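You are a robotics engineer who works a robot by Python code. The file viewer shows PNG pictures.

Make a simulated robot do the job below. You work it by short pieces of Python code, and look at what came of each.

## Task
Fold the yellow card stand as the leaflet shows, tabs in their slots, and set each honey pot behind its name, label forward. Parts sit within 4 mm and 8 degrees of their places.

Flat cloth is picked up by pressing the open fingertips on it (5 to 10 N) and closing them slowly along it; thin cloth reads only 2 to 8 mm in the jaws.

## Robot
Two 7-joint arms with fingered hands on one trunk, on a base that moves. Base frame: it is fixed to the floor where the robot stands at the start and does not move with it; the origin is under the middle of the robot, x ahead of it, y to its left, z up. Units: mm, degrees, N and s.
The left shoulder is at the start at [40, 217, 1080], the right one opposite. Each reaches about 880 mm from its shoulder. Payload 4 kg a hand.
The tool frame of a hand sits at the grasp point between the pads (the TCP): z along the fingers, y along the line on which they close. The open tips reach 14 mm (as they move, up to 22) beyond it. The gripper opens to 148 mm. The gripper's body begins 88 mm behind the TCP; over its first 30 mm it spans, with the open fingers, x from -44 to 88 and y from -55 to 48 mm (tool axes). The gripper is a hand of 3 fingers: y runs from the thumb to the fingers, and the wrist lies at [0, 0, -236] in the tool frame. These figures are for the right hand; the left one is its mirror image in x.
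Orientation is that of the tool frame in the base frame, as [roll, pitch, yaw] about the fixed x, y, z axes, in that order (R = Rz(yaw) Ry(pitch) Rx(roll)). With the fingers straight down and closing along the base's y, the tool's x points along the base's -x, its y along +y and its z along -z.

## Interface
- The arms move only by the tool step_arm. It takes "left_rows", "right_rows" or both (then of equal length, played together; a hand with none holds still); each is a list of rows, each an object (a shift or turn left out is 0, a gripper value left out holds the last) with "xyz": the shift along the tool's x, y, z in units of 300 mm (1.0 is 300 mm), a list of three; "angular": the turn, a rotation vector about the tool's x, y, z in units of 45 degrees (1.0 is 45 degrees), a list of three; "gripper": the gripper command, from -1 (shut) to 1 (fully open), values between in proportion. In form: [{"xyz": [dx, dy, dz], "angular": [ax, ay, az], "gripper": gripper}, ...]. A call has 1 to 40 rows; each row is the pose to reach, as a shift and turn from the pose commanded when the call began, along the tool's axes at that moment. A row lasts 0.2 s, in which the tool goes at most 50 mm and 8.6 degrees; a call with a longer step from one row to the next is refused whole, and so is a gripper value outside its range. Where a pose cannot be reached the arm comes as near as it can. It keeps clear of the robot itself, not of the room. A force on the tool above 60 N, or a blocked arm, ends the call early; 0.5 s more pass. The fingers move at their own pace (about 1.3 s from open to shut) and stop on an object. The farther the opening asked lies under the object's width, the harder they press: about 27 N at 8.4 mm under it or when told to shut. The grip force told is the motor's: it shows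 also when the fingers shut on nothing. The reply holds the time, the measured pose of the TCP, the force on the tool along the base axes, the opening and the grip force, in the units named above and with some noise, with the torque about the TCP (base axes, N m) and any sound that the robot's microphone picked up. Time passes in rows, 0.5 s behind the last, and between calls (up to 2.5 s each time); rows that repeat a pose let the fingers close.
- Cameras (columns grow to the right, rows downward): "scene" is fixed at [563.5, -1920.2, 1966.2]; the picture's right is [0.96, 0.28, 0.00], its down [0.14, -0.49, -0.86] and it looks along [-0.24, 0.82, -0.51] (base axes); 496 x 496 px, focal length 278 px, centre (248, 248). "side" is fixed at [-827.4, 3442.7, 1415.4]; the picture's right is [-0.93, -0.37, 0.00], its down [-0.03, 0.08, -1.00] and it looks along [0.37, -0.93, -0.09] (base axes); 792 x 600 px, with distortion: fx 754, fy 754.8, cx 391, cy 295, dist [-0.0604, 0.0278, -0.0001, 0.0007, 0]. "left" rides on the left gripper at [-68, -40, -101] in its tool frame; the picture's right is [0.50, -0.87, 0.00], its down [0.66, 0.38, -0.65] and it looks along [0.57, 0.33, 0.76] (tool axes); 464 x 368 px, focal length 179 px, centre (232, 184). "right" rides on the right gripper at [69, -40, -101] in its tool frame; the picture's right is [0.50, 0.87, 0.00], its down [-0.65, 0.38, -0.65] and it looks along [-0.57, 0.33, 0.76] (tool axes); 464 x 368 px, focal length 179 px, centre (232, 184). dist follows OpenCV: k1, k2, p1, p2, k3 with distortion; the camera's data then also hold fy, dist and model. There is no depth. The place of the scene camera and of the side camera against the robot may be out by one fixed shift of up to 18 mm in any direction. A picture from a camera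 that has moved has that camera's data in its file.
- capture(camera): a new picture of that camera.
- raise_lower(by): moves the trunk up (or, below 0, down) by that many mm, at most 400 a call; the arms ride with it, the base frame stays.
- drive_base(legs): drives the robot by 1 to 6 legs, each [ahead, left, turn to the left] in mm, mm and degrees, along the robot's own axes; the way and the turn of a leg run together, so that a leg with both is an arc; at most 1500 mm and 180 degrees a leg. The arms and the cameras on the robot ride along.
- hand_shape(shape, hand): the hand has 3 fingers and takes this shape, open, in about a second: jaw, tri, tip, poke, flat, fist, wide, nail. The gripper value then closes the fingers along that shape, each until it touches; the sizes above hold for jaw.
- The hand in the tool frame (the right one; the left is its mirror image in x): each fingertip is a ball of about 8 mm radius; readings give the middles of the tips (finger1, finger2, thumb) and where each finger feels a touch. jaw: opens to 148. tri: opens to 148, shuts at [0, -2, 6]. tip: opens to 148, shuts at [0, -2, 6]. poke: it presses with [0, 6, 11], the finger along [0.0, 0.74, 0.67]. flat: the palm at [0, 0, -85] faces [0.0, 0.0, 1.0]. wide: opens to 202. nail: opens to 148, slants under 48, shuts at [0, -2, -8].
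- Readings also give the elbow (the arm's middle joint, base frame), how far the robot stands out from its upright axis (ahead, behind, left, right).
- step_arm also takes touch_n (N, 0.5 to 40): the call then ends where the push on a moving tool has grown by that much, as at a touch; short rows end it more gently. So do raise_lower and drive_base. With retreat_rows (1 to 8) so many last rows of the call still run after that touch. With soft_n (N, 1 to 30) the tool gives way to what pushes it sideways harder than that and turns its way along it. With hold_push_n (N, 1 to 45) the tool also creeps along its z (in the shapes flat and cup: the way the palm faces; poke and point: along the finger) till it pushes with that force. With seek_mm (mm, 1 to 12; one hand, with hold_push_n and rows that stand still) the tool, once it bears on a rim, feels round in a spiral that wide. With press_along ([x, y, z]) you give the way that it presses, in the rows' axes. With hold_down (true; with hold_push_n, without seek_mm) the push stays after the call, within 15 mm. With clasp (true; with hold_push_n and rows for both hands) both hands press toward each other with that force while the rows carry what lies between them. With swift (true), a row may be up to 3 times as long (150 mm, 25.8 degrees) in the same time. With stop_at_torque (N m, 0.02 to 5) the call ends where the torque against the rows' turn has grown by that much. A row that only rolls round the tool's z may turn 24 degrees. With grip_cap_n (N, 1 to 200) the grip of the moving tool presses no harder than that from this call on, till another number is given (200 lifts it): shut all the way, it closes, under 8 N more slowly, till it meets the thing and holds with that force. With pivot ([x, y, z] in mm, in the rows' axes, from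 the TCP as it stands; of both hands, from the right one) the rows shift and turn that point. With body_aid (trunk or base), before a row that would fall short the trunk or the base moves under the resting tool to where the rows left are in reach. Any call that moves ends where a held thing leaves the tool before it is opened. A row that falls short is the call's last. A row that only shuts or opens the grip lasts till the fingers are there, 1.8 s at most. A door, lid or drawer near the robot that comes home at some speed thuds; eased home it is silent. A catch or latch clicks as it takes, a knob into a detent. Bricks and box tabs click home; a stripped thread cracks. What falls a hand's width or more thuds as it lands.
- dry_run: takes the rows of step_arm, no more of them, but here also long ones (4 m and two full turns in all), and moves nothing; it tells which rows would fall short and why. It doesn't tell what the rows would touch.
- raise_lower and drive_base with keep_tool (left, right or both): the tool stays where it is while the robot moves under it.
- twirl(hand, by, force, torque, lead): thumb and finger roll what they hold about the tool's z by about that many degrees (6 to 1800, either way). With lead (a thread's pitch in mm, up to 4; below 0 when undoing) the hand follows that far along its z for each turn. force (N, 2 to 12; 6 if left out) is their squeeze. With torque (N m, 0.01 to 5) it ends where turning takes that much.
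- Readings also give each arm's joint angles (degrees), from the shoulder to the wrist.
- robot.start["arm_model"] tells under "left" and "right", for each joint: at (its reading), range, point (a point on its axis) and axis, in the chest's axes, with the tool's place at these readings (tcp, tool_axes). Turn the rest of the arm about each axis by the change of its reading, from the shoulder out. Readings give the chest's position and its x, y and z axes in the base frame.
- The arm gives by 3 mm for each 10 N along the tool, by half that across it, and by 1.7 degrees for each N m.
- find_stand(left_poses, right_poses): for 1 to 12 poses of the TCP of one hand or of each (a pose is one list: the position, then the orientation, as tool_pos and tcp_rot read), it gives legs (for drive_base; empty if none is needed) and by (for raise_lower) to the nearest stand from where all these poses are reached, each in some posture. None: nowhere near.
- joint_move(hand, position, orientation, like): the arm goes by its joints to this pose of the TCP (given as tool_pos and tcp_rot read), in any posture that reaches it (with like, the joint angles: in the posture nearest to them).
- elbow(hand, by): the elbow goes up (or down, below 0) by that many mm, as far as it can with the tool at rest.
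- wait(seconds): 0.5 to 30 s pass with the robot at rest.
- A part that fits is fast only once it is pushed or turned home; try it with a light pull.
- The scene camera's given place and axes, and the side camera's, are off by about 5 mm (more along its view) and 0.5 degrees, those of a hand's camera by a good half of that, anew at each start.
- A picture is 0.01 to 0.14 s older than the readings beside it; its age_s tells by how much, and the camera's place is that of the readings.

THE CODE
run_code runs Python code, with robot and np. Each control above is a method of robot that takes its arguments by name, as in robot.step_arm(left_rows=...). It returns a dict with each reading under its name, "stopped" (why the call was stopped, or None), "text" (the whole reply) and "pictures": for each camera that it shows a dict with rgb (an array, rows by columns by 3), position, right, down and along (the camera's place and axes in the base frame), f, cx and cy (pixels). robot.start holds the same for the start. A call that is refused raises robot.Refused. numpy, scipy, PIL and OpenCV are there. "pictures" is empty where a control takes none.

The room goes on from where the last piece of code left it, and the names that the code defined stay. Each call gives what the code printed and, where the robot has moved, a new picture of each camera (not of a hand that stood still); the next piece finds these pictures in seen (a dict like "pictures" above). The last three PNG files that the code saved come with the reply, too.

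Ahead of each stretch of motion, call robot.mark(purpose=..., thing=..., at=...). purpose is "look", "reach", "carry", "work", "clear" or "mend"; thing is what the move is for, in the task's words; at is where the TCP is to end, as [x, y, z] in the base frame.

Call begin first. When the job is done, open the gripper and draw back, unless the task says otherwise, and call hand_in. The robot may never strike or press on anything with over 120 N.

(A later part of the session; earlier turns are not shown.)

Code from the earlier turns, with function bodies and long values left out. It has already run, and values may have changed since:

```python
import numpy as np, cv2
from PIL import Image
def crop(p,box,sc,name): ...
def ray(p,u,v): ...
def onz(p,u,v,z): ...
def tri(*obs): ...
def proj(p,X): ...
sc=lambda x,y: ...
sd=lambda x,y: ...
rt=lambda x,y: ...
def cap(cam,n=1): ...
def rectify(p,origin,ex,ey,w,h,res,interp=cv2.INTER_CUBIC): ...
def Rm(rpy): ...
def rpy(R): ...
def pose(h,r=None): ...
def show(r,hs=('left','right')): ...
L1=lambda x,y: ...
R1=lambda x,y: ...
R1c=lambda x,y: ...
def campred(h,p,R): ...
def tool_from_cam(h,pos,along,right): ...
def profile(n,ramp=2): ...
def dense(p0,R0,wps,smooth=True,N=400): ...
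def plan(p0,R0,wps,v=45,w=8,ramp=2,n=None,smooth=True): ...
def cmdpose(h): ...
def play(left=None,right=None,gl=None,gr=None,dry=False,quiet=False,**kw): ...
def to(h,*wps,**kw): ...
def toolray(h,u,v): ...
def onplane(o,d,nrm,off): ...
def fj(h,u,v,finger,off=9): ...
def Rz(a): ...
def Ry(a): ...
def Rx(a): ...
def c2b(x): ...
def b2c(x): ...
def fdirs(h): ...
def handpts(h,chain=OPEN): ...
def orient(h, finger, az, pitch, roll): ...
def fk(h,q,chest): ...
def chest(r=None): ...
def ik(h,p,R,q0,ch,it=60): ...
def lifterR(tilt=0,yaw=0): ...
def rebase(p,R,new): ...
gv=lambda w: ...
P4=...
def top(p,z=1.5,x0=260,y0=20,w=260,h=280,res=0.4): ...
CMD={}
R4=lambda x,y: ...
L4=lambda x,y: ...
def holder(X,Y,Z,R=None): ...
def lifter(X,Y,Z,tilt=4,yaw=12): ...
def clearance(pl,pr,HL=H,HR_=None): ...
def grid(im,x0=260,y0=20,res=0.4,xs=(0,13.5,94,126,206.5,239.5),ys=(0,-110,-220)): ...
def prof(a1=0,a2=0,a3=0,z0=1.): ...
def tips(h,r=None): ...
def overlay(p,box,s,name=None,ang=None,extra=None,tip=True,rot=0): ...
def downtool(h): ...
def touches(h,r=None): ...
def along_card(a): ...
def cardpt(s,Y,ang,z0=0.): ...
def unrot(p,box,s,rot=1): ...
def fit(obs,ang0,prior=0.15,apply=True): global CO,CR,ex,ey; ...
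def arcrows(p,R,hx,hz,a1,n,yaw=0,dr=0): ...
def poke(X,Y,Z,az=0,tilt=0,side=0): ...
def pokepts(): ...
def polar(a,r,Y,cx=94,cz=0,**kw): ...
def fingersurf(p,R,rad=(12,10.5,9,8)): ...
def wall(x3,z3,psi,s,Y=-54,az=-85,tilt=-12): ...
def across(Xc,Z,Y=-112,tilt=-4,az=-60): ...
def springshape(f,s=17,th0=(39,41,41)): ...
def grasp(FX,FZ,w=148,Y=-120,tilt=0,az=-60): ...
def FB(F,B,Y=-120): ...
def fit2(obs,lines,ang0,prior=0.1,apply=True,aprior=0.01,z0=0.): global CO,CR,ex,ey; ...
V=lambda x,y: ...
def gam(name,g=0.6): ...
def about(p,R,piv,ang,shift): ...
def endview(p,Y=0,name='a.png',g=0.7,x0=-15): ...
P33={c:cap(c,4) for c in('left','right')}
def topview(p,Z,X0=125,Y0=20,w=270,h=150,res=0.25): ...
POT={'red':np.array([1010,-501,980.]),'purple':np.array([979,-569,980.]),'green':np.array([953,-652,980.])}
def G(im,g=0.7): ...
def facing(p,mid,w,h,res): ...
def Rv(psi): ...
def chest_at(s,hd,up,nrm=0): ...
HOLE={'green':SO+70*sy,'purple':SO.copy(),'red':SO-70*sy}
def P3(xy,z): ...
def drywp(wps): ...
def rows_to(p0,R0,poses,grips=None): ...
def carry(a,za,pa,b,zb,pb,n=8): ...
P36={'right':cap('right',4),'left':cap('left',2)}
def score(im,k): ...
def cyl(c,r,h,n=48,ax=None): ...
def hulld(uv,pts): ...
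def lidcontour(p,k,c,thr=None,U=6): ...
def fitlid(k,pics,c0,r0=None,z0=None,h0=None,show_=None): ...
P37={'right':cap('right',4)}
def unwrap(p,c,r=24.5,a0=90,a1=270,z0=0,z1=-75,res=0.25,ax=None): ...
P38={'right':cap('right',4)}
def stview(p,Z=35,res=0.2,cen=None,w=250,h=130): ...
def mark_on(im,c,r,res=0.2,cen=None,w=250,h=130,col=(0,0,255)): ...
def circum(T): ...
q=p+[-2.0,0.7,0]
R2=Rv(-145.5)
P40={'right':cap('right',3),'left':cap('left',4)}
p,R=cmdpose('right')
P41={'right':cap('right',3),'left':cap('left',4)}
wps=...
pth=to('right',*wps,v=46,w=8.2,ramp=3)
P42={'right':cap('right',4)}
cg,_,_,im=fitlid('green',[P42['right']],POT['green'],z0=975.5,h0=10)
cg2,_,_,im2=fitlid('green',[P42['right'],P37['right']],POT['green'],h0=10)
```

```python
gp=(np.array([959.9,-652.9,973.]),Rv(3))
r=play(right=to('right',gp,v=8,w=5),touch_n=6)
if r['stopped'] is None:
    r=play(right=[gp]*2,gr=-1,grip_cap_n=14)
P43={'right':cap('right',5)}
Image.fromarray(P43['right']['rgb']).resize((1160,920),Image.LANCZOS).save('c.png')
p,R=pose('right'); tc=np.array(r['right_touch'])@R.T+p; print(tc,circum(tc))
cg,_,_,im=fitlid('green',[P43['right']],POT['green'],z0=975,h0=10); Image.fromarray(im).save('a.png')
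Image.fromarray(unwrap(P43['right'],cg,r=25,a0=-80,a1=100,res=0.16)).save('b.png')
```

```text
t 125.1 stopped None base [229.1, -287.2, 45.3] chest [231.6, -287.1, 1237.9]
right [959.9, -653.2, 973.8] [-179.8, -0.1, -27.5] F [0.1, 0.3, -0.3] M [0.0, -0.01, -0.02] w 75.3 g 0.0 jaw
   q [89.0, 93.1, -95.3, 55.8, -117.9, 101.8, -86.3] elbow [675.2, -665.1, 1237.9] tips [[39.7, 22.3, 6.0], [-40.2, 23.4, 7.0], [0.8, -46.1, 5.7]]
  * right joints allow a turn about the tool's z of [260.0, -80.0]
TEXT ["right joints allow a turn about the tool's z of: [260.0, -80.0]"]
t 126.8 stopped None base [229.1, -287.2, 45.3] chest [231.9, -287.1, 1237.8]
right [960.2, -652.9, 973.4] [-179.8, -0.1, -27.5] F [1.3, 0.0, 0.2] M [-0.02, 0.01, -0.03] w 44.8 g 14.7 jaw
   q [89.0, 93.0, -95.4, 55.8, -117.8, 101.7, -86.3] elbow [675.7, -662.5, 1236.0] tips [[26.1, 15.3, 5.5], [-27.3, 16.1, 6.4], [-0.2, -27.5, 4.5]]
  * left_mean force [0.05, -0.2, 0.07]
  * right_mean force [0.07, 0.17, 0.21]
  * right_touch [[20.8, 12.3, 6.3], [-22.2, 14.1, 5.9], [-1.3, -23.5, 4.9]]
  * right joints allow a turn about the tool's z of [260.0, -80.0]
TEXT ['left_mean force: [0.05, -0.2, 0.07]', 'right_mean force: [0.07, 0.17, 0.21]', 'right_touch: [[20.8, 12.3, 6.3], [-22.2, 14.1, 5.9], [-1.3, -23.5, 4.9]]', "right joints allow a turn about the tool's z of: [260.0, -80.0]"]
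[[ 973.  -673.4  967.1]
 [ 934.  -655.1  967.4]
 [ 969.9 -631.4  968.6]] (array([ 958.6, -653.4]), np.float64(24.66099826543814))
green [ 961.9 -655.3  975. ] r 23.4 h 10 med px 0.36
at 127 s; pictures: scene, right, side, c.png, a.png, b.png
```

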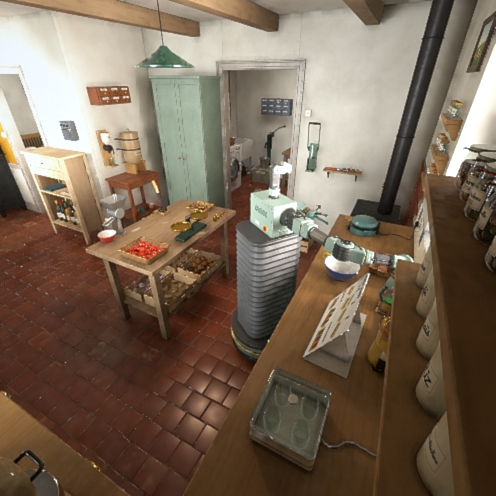

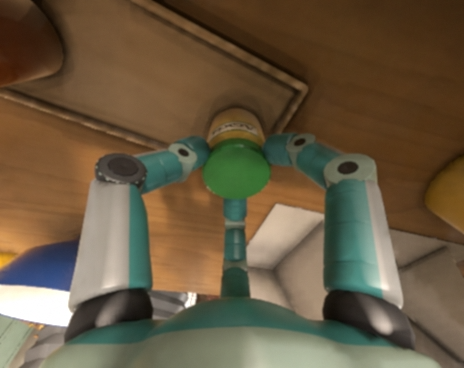

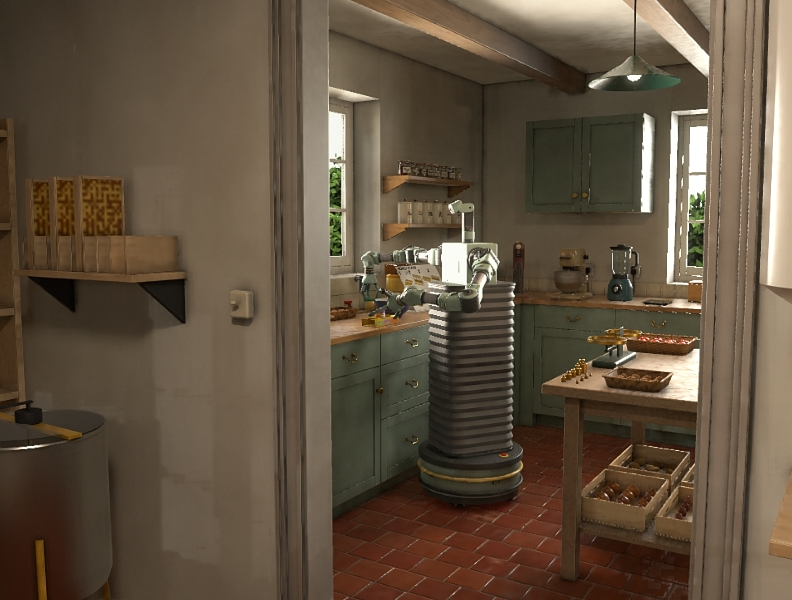

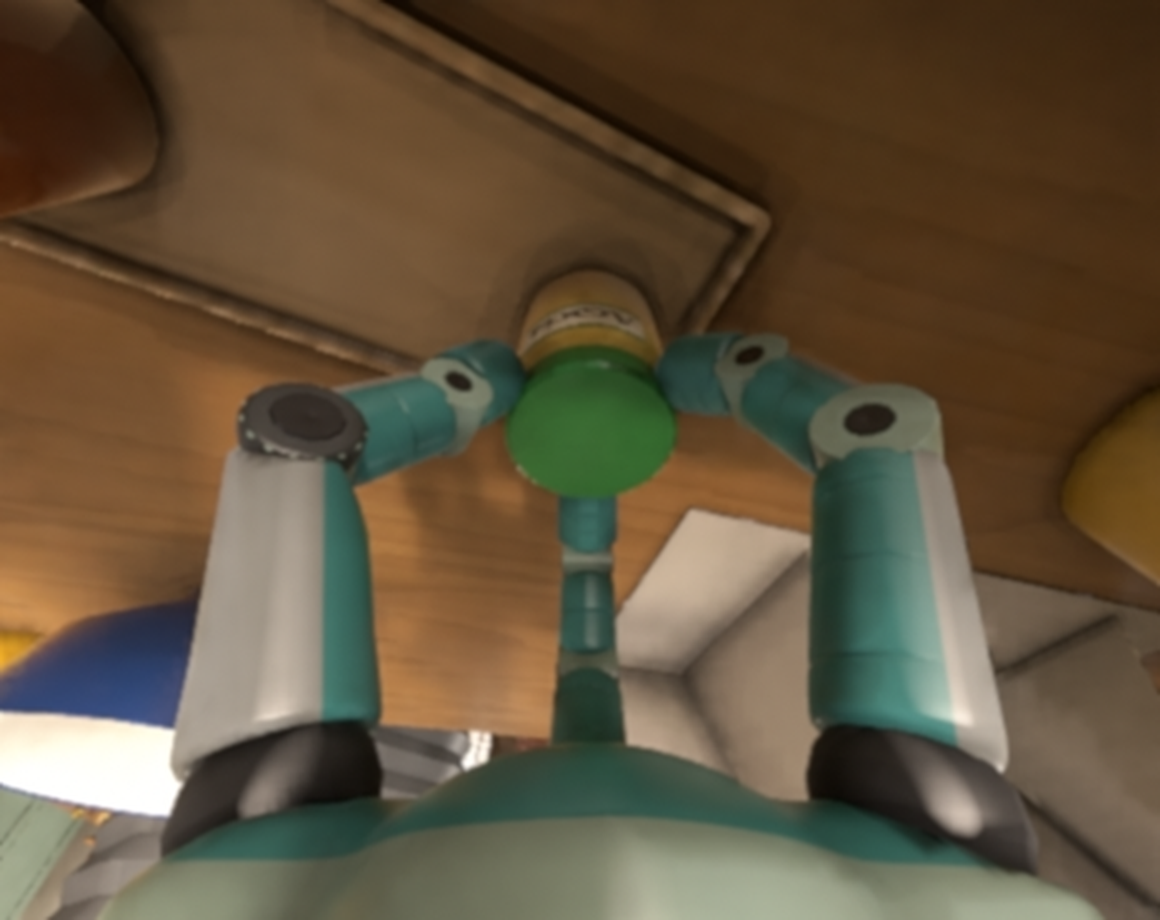

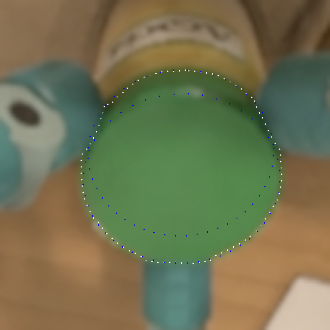

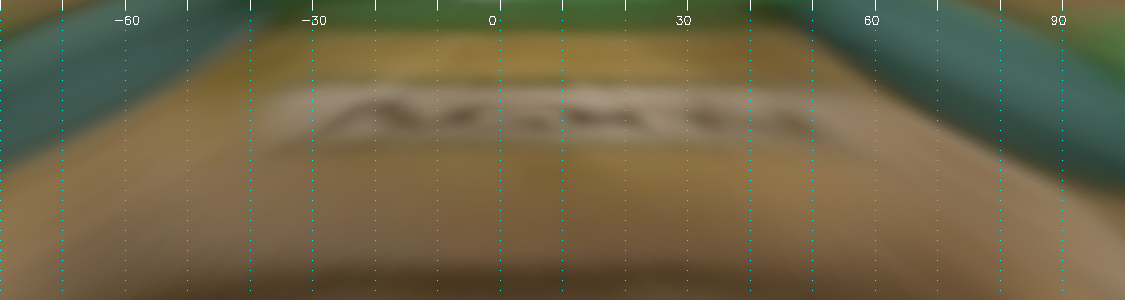

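```python
p,R=cmdpose('right')
robot.mark(purpose='carry',thing='green honey pot',at=P3(HOLE['green'],969).round().tolist())
tgt=P3(HOLE['green']+[-0.8,0.4,0],1017)
wps=[(p+[0,0,30],Rv(5)),(p+[-6,14,70],Rv(18)),(P3([905,-470],1078),Rv(55)),(P3([835,-290],1078),Rv(95)),(P3([735,-98],1056),Rv(142)),(tgt,Rv(160.6))]
pth=to('right',*wps,v=42,w=8.0,ramp=4)
print(len(pth)); print(np.array([q[0] for q in pth]).round()[[0,1,2,3,4,-6,-5,-4,-3,-2,-1]])
play(right=pth,dry=True)
r=play(right=pth)
P44={'right':cap('right',4),'left':cap('left',6)}
Image.fromarray(P44['right']['rgb']).resize((1160,920),Image.LANCZOS).save('c.png')
Image.fromarray(G(facing(P44['left'],P3(HOLE['green'],965),220,170,0.2))).save('b.png')
p,R=pose('right'); tc=np.array(r['right_touch'])@R.T+p; print(tc,circum(tc),HOLE['green'])
cg,_,_,im=fitlid('green',[P44['right']],p+[0,0,1.5],z0=p[2]+1.5,h0=10)
im=stview(P44['right']).copy()
for k in HOLE: mark_on(im,HOLE[k],26.7)
Image.fromarray(np.vstack([im[:,:1125],unwrap(P44['right'],cg,r=25,a0=80,a1=260,res=0.16)[:,:1125]])).save('a.png')
```

```text
25
[[ 960. -653.  981.]
 [ 960. -653.  997.]
 [ 958. -649. 1015.]
 [ 955. -642. 1034.]
 [ 948. -618. 1047.]
 [ 744. -116. 1058.]
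 [ 726.  -91. 1049.]
 [ 709.  -78. 1036.]
 [ 696.  -68. 1027.]
 [ 688.  -62. 1020.]
 [ 684.  -58. 1017.]]
25 rows; every row is in reach
right fingertips at the last pose, as now bent (base frame): [[678.0, -29.0, 1014.0], [713.0, -68.0, 1013.0], [662.0, -76.0, 1014.0]]
t 133.0 stopped None base [229.1, -287.2, 45.3] chest [230.5, -283.6, 1238.3]
right [684.1, -56.7, 1019.7] [-179.8, -0.1, 130.5] F [0.5, 0.6, -2.3] M [0.0, 0.04, 0.02] w 44.3 g 14.7 jaw
   q [89.7, 36.5, -85.9, 105.1, -127.2, 114.8, -144.6] elbow [763.8, -329.1, 1238.7] tips [[26.1, 15.3, 5.5], [-27.0, 14.4, 6.0], [0.2, -27.6, 5.7]]
  * right_touch [[20.8, 13.1, 4.6], [-21.6, 13.3, 5.8], [-0.8, -23.1, 6.0]]
  * right joints allow a turn about the tool's z of [340.0, -30.0]
TEXT ['right_touch: [[20.8, 13.1, 4.6], [-21.6, 13.3, 5.8], [-0.8, -23.1, 6.0]]', "right joints allow a turn about the tool's z of: [340.0, -30.0]"]
[[ 680.5  -32.4 1015.1]
 [ 708.2  -64.5 1013.8]
 [ 667.   -72.3 1013.8]] (array([685.3, -56.2]), np.float64(24.341823124148487)) [684.3 -58.7 901. ]
green [ 684.3  -53.1 1021.2] r 23.2 h 10 med px 0.49
at 133 s; pictures: scene, right, side, c.png, b.png, a.png
```

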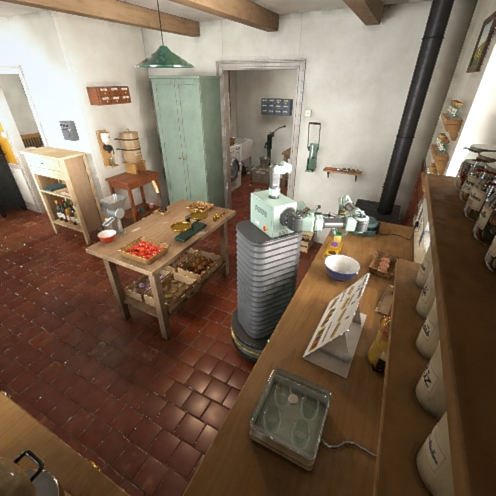

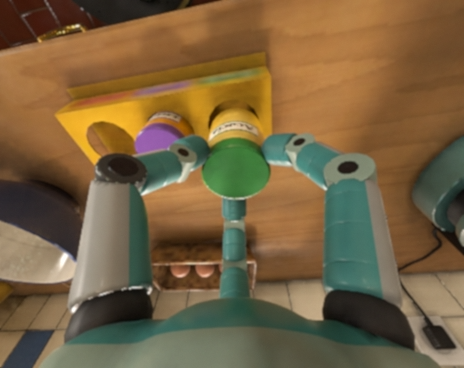

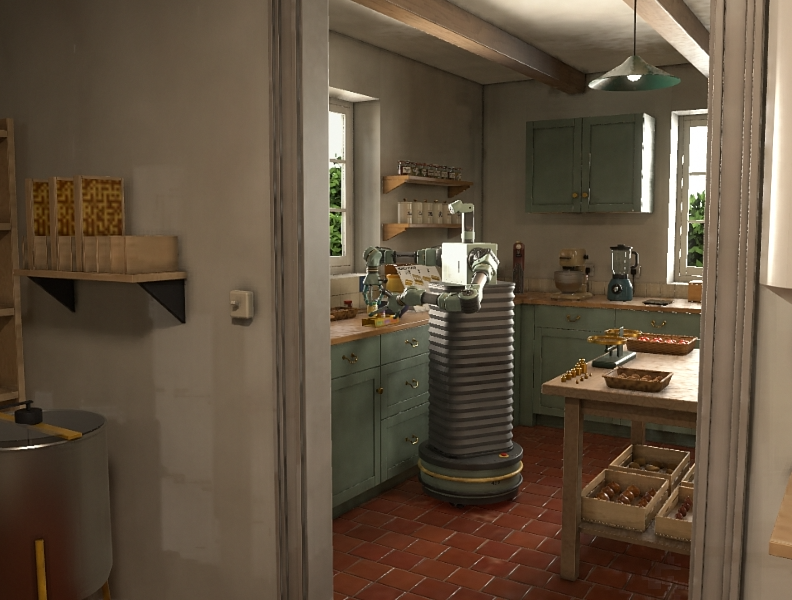

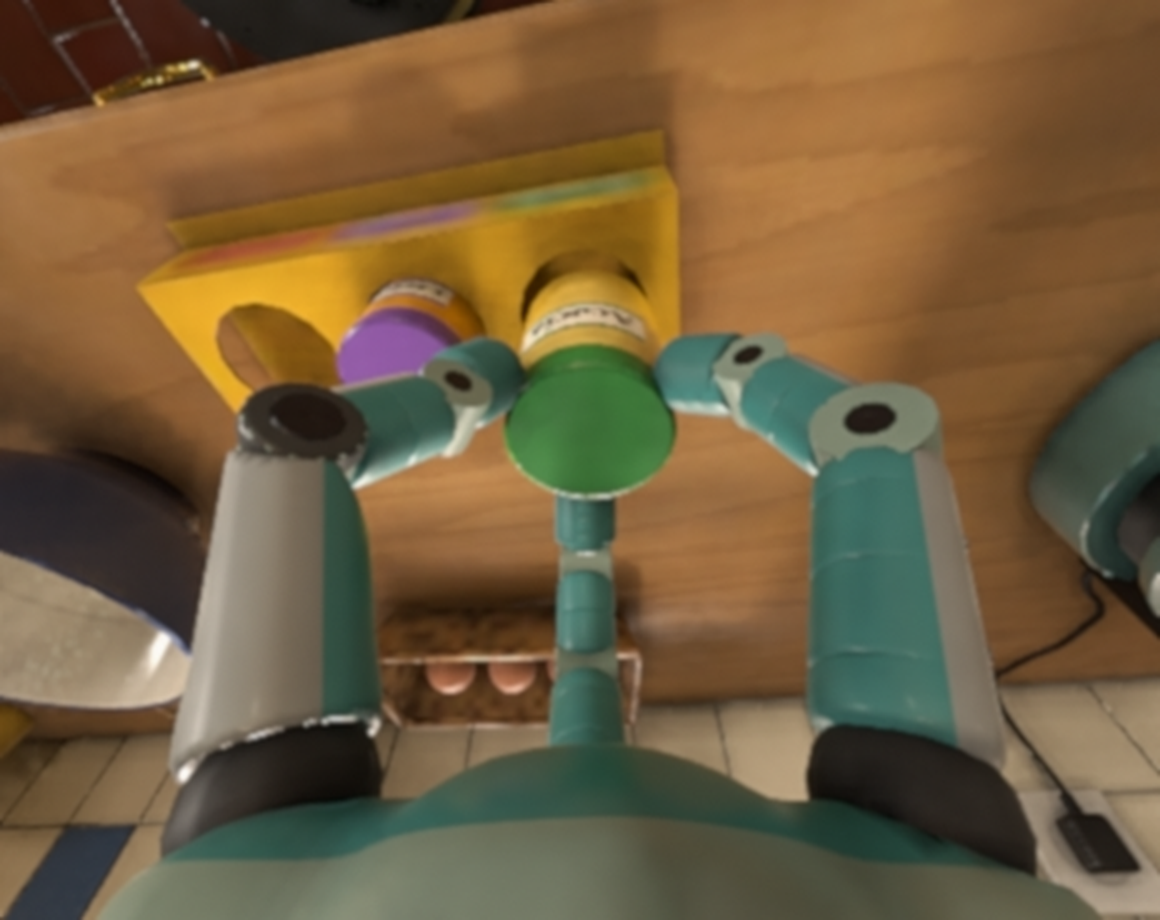

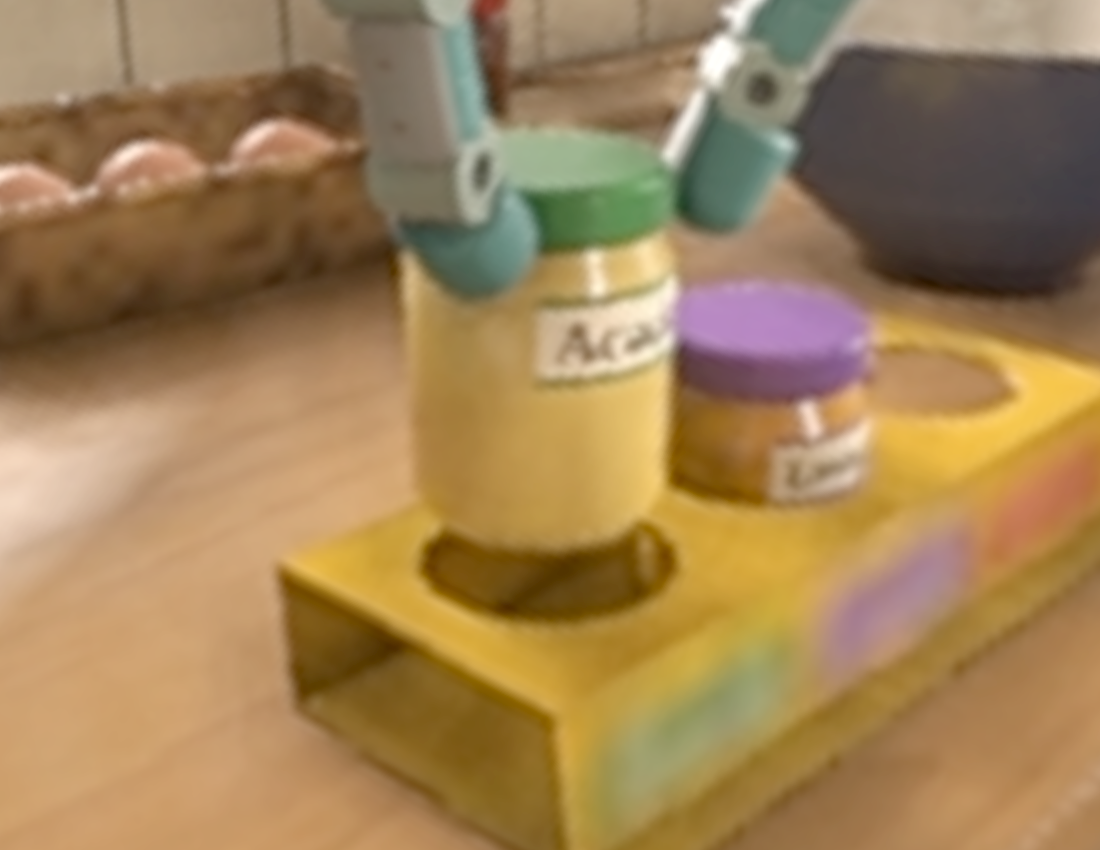

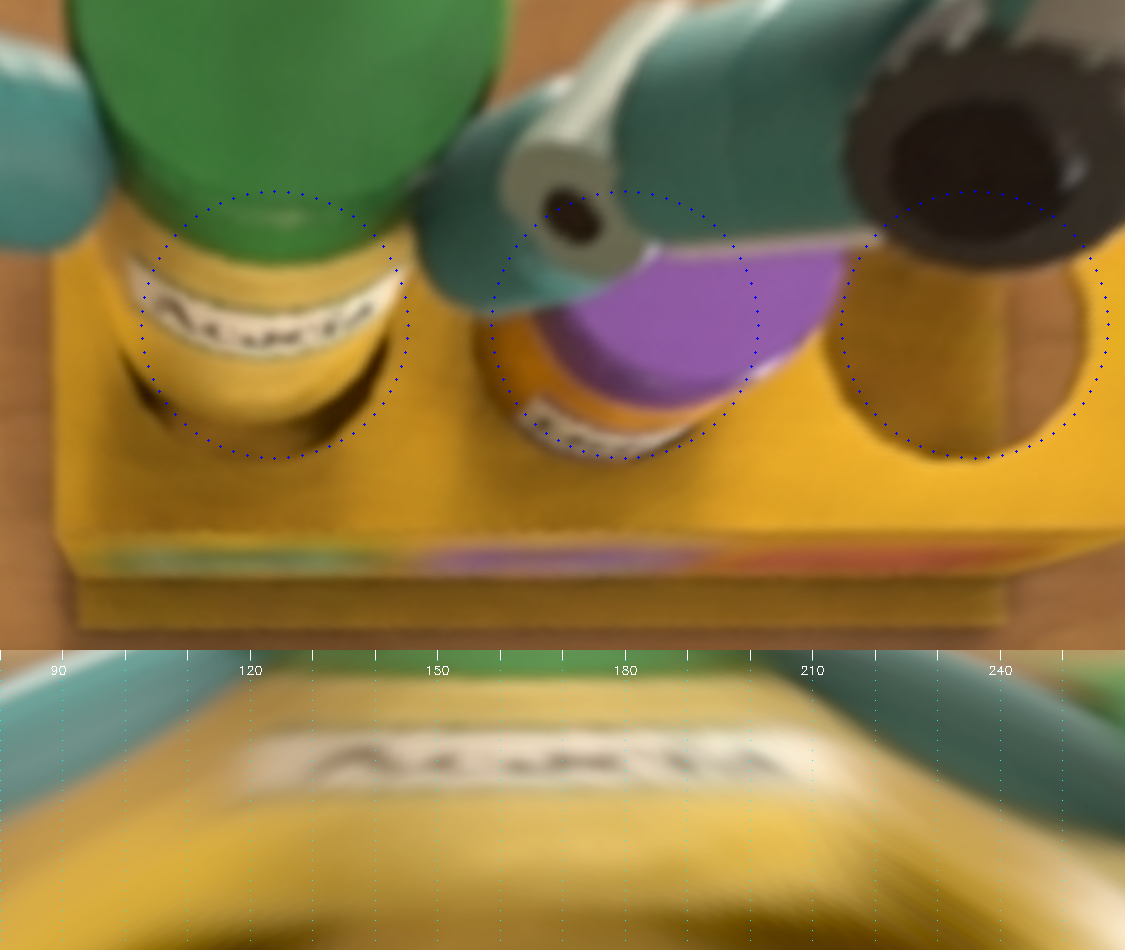

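```python
p,R=cmdpose('right'); q=p+[-0.4,-2.3,0]; R2=Rv(161.8)
pth=[(p+(q-p)*0.6-[0,0,3],R2),(q-[0,0,7],R2)]+[(P3(q,z),R2) for z in(1005,1000,995,990,985,980,975,971,968,966,964.5)]
r=play(right=pth,touch_n=3.5)
P45={'right':cap('right',3),'left':cap('left',4)}
Image.fromarray(P45['right']['rgb']).resize((1160,920),Image.LANCZOS).save('c.png')
Image.fromarray(G(facing(P45['left'],P3(HOLE['green'],945),220,150,0.2))).save('b.png')
```

```text
t 136.2 stopped stopped in row 13 (right hand): the force on the tool changed by as much as was asked; the commanded pose now lies on the row's line, as far along as the tool got base [229.1, -287.2, 45.3] chest [230.4, -283.5, 1238.3]
right [683.6, -60.3, 971.0] [179.9, 0.1, 131.4] F [-0.5, 0.1, -1.3] M [-0.01, 0.05, -0.02] w 43.4 g 13.6 jaw
   q [84.8, 36.9, -87.9, 105.9, -130.0, 109.7, -142.6] elbow [763.2, -329.0, 1212.0] tips [[26.1, 15.3, 5.5], [-27.0, 14.4, 6.0], [0.2, -27.6, 5.7]]
  * right_touch [[21.0, 12.5, 5.7], [-22.0, 12.7, 5.7], [-1.2, -22.7, 6.5]]
  * right joints allow a turn about the tool's z of [340.0, -30.0]
  * stopped in row 13 (right hand) the force on the tool changed by as much as was asked; the commanded pose now lies on the row's line, as far along as the tool got
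TEXT ['right_touch: [[21.0, 12.5, 5.7], [-22.0, 12.7, 5.7], [-1.2, -22.7, 6.5]]', "right joints allow a turn about the tool's z of: [340.0, -30.0]"]
at 136 s; pictures: scene, right, side, c.png, b.png
```

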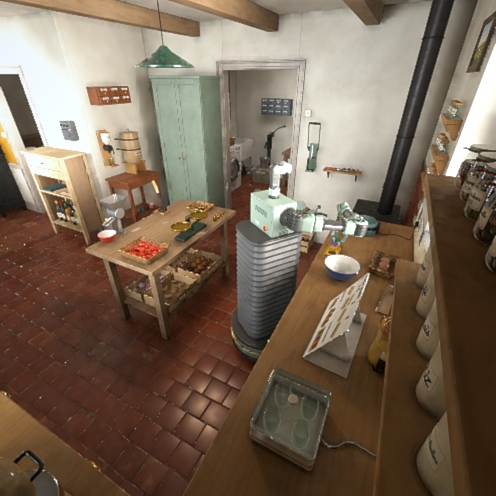

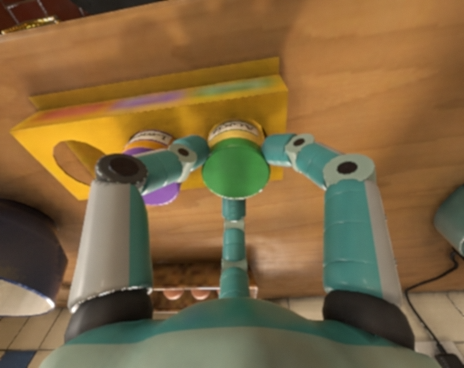

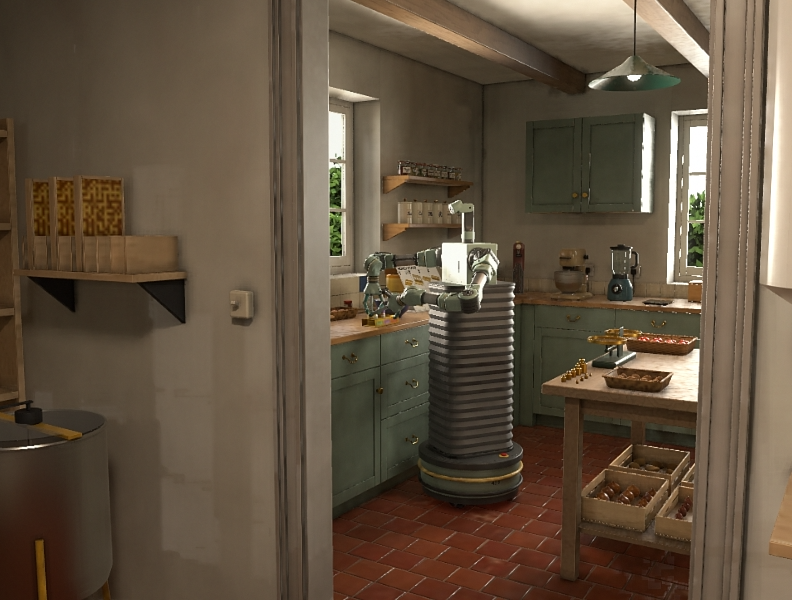

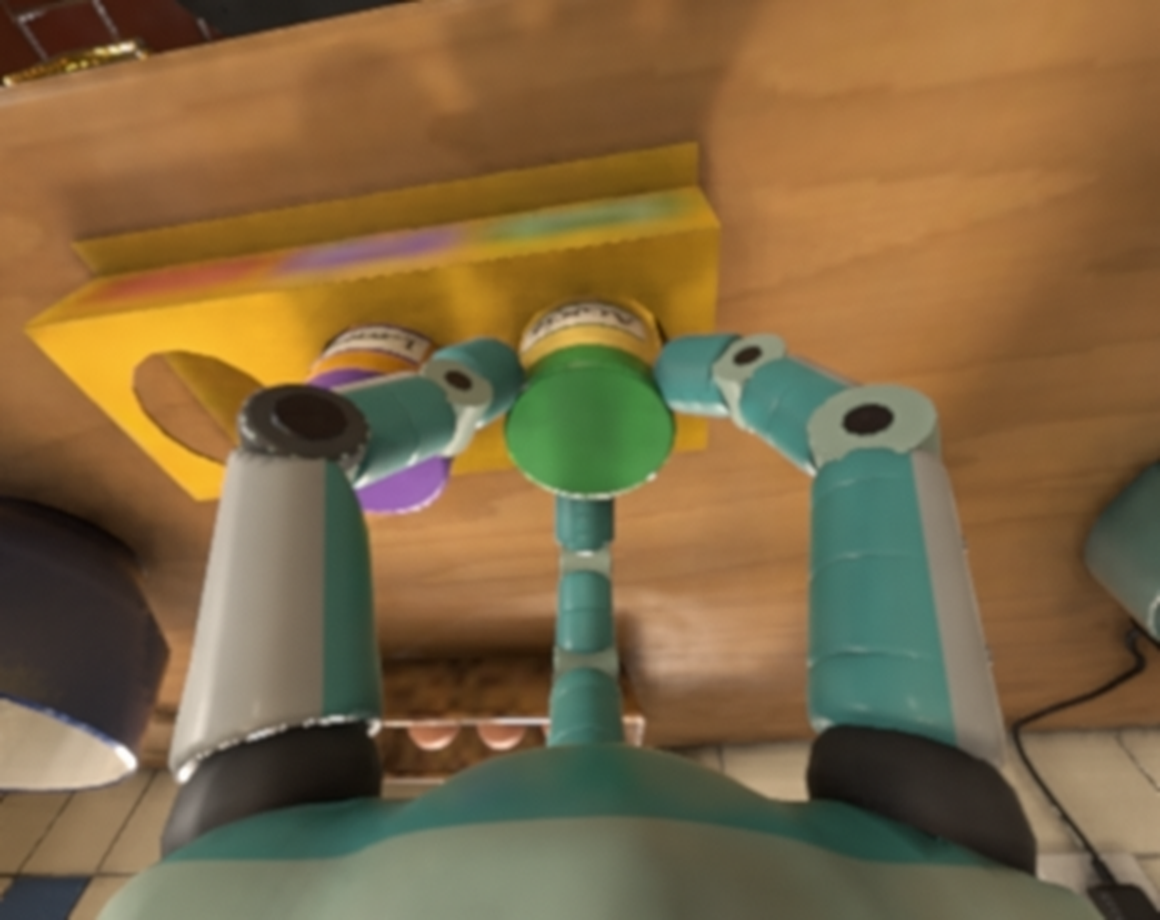

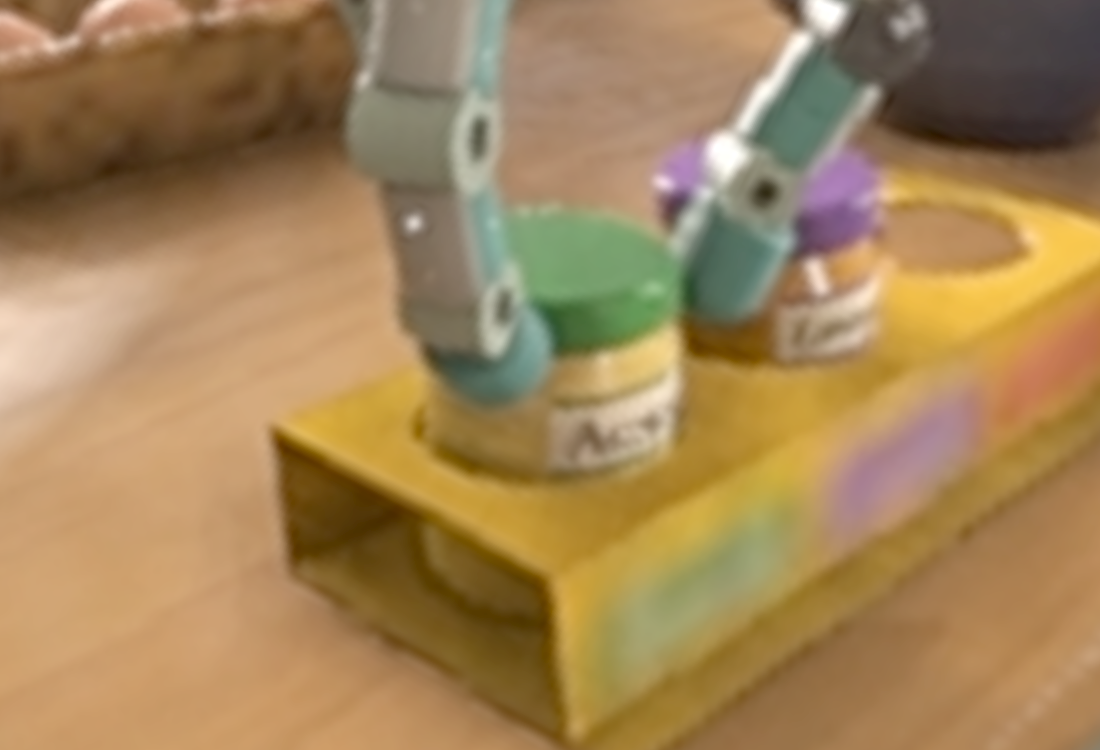

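```python
p,R=pose('right'); CMD['right']=(p,R)
robot.mark(purpose='clear',thing='green honey pot',at=P3(p,1014).round().tolist())
r=play(right=[(p-[0,0,1.0],R),(p-[0,0,1.0],R),(p-[0,0,1],R),(p,R),(p+[0,0,8],R),(p+[0,0,24],R),(p+[0,0,44],R)],gr=[-1]+[gv(70)]*6)
P46={'right':cap('right',4),'left':cap('left',4)}
Image.fromarray(G(facing(P46['left'],P3(HOLE['purple'],945),220,150,0.2))).save('b.png')
_score=score
def score(im,k):
    if k!='red': return _score(im,k)
    f=im.astype(float); return np.maximum(0,f[...,0]-f[...,1]-2.5*np.maximum(0,f[...,1]-f[...,2])-12)
cr,_,_,im=fitlid('red',[P37['right'],P42['right'],P36['right'],P4['right']],np.array([1026,-496,975.]),h0=10); Image.fromarray(im).save('a.png')
ims=[]
for p_ in(P4['left'],P4['right'],P33['left']):
    cc,_,_,_=fitlid('red',[p_],cr,r0=24.3,h0=10); ims.append(unwrap(p_,cc,r=25,a0=20,a1=200,res=0.16))
Image.fromarray(np.vstack(ims)).save('c.png')
```

```text
t 138.8 stopped None base [229.1, -287.2, 45.3] chest [230.0, -283.8, 1238.3]
right [683.9, -61.0, 1015.2] [179.8, 0.1, 131.4] F [-0.5, 0.6, 0.9] M [0.0, 0.0, -0.01] w 68.9 g 0.0 jaw
   q [90.1, 37.1, -87.4, 106.1, -126.7, 113.1, -144.3] elbow [767.3, -329.8, 1240.8] tips [[37.3, 21.4, 6.1], [-36.6, 21.6, 6.7], [-0.1, -43.3, 5.8]]
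  * right joints allow a turn about the tool's z of [340.0, -30.0]
TEXT ["right joints allow a turn about the tool's z of: [340.0, -30.0]"]
red [1028.2 -493.6  973.1] r 22.7 h 10 med px 0.45
red [1040.8 -526.6  960.3] r 24.3 h 10 med px 0.14
red [1047.2 -513.9  956.5] r 24.3 h 10 med px 0.1
red [1050.6 -541.   962.6] r 24.3 h 10 med px 0.23
at 139 s; pictures: scene, right, side, b.png, a.png, c.png
```

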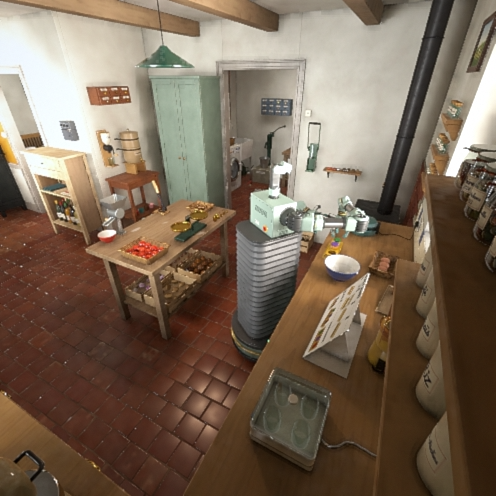

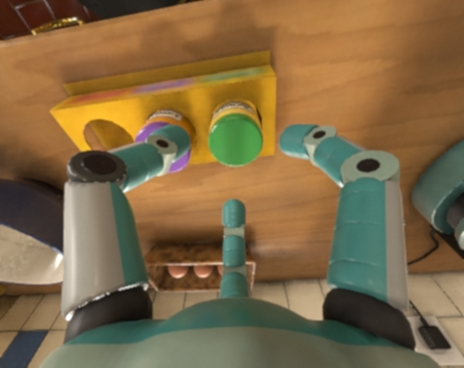

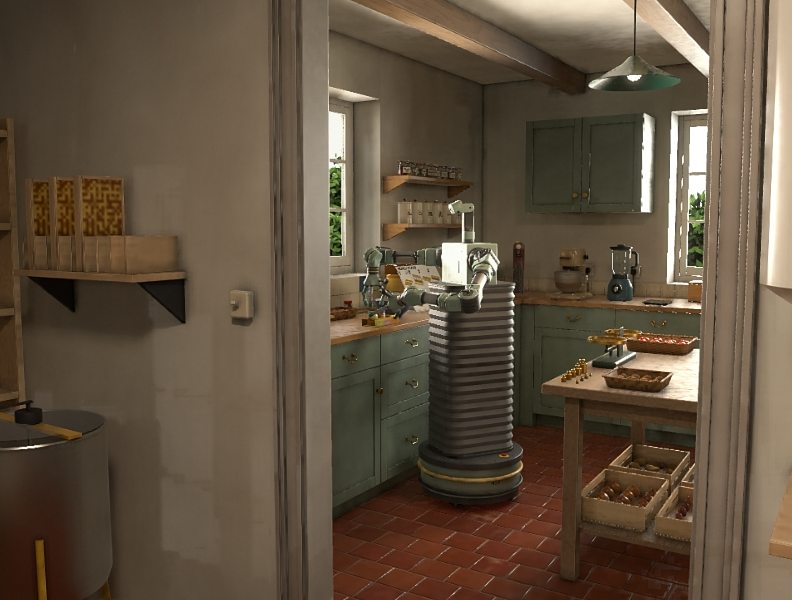

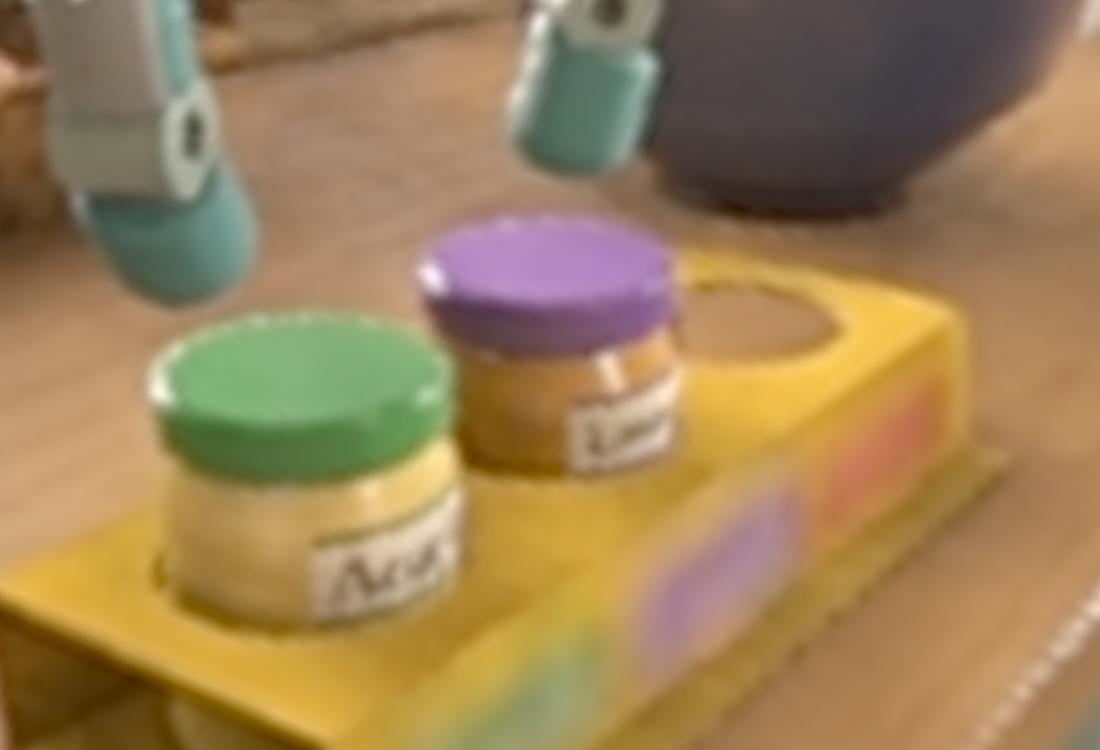

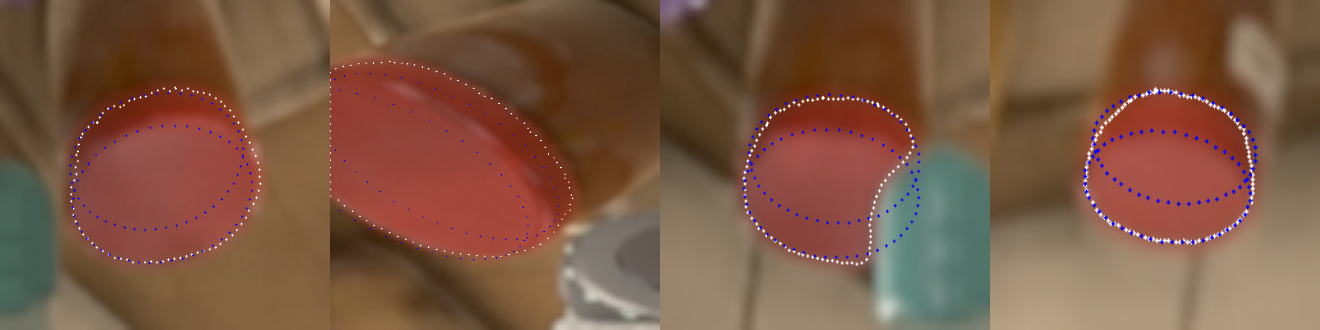

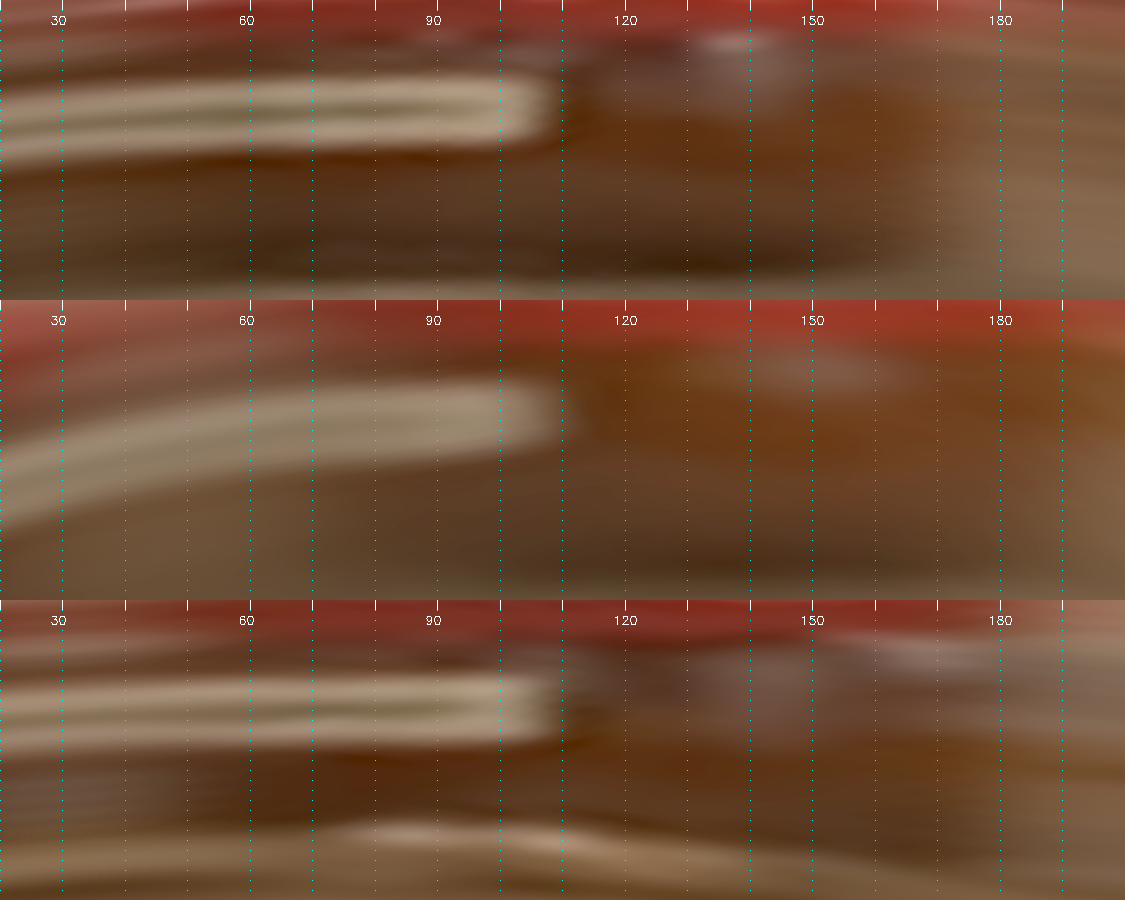

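```python
POT['red']=np.array([1027,-494.5,975.])
robot.mark(purpose='reach',thing='red honey pot',at=P3(POT['red'],974).round().tolist())
wps=[(P3([750,-140],1042),Rv(143)),(P3([880,-310],1050),Rv(108)),(P3([990,-450],1032),Rv(78)),(P3(POT['red'],1006),Rv(65))]
pth=to('right',*wps,v=46,w=8.2,ramp=3)
rr=play(right=pth+[(P3(POT['red'],973),Rv(65))],dry=True)
if 'every row' in rr['text']:
    r=play(right=pth,gr=gv(74))
    P47={'right':cap('right',4)}
    Image.fromarray(P47['right']['rgb']).resize((1160,920),Image.LANCZOS).save('c.png')
    cr,_,_,im=fitlid('red',[P47['right']],POT['red'],z0=974.5,h0=10); Image.fromarray(im).save('a.png')
    Image.fromarray(unwrap(P47['right'],cr,r=25,a0=-25,a1=155,res=0.16)).save('b.png')
```

```text
17 rows; every row is in reach
right fingertips at the last pose, as now bent (base frame): [[1071.0, -489.0, 966.0], [1011.0, -531.0, 966.0], [1004.0, -458.0, 966.0]]
t 143.3 stopped None base [229.1, -287.2, 45.3] chest [232.2, -285.6, 1236.8]
right [1030.1, -490.6, 1005.8] [-179.8, 0.1, 35.2] F [-0.1, 0.2, -0.1] M [0.01, 0.01, 0.02] w 73.0 g 0.1 jaw
   q [90.3, 71.0, -88.3, 42.4, -127.5, 111.3, -144.8] elbow [749.8, -540.9, 1238.8] tips [[38.3, 22.4, 5.8], [-38.7, 22.3, 6.6], [0.3, -44.8, 6.2]]
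  * right joints allow a turn about the tool's z of [330.0, -30.0]
TEXT ["right joints allow a turn about the tool's z of: [330.0, -30.0]"]
red [1031.  -496.7  974.5] r 23.3 h 10 med px 0.2
at 143 s; pictures: scene, right, side, c.png, a.png, b.png
```

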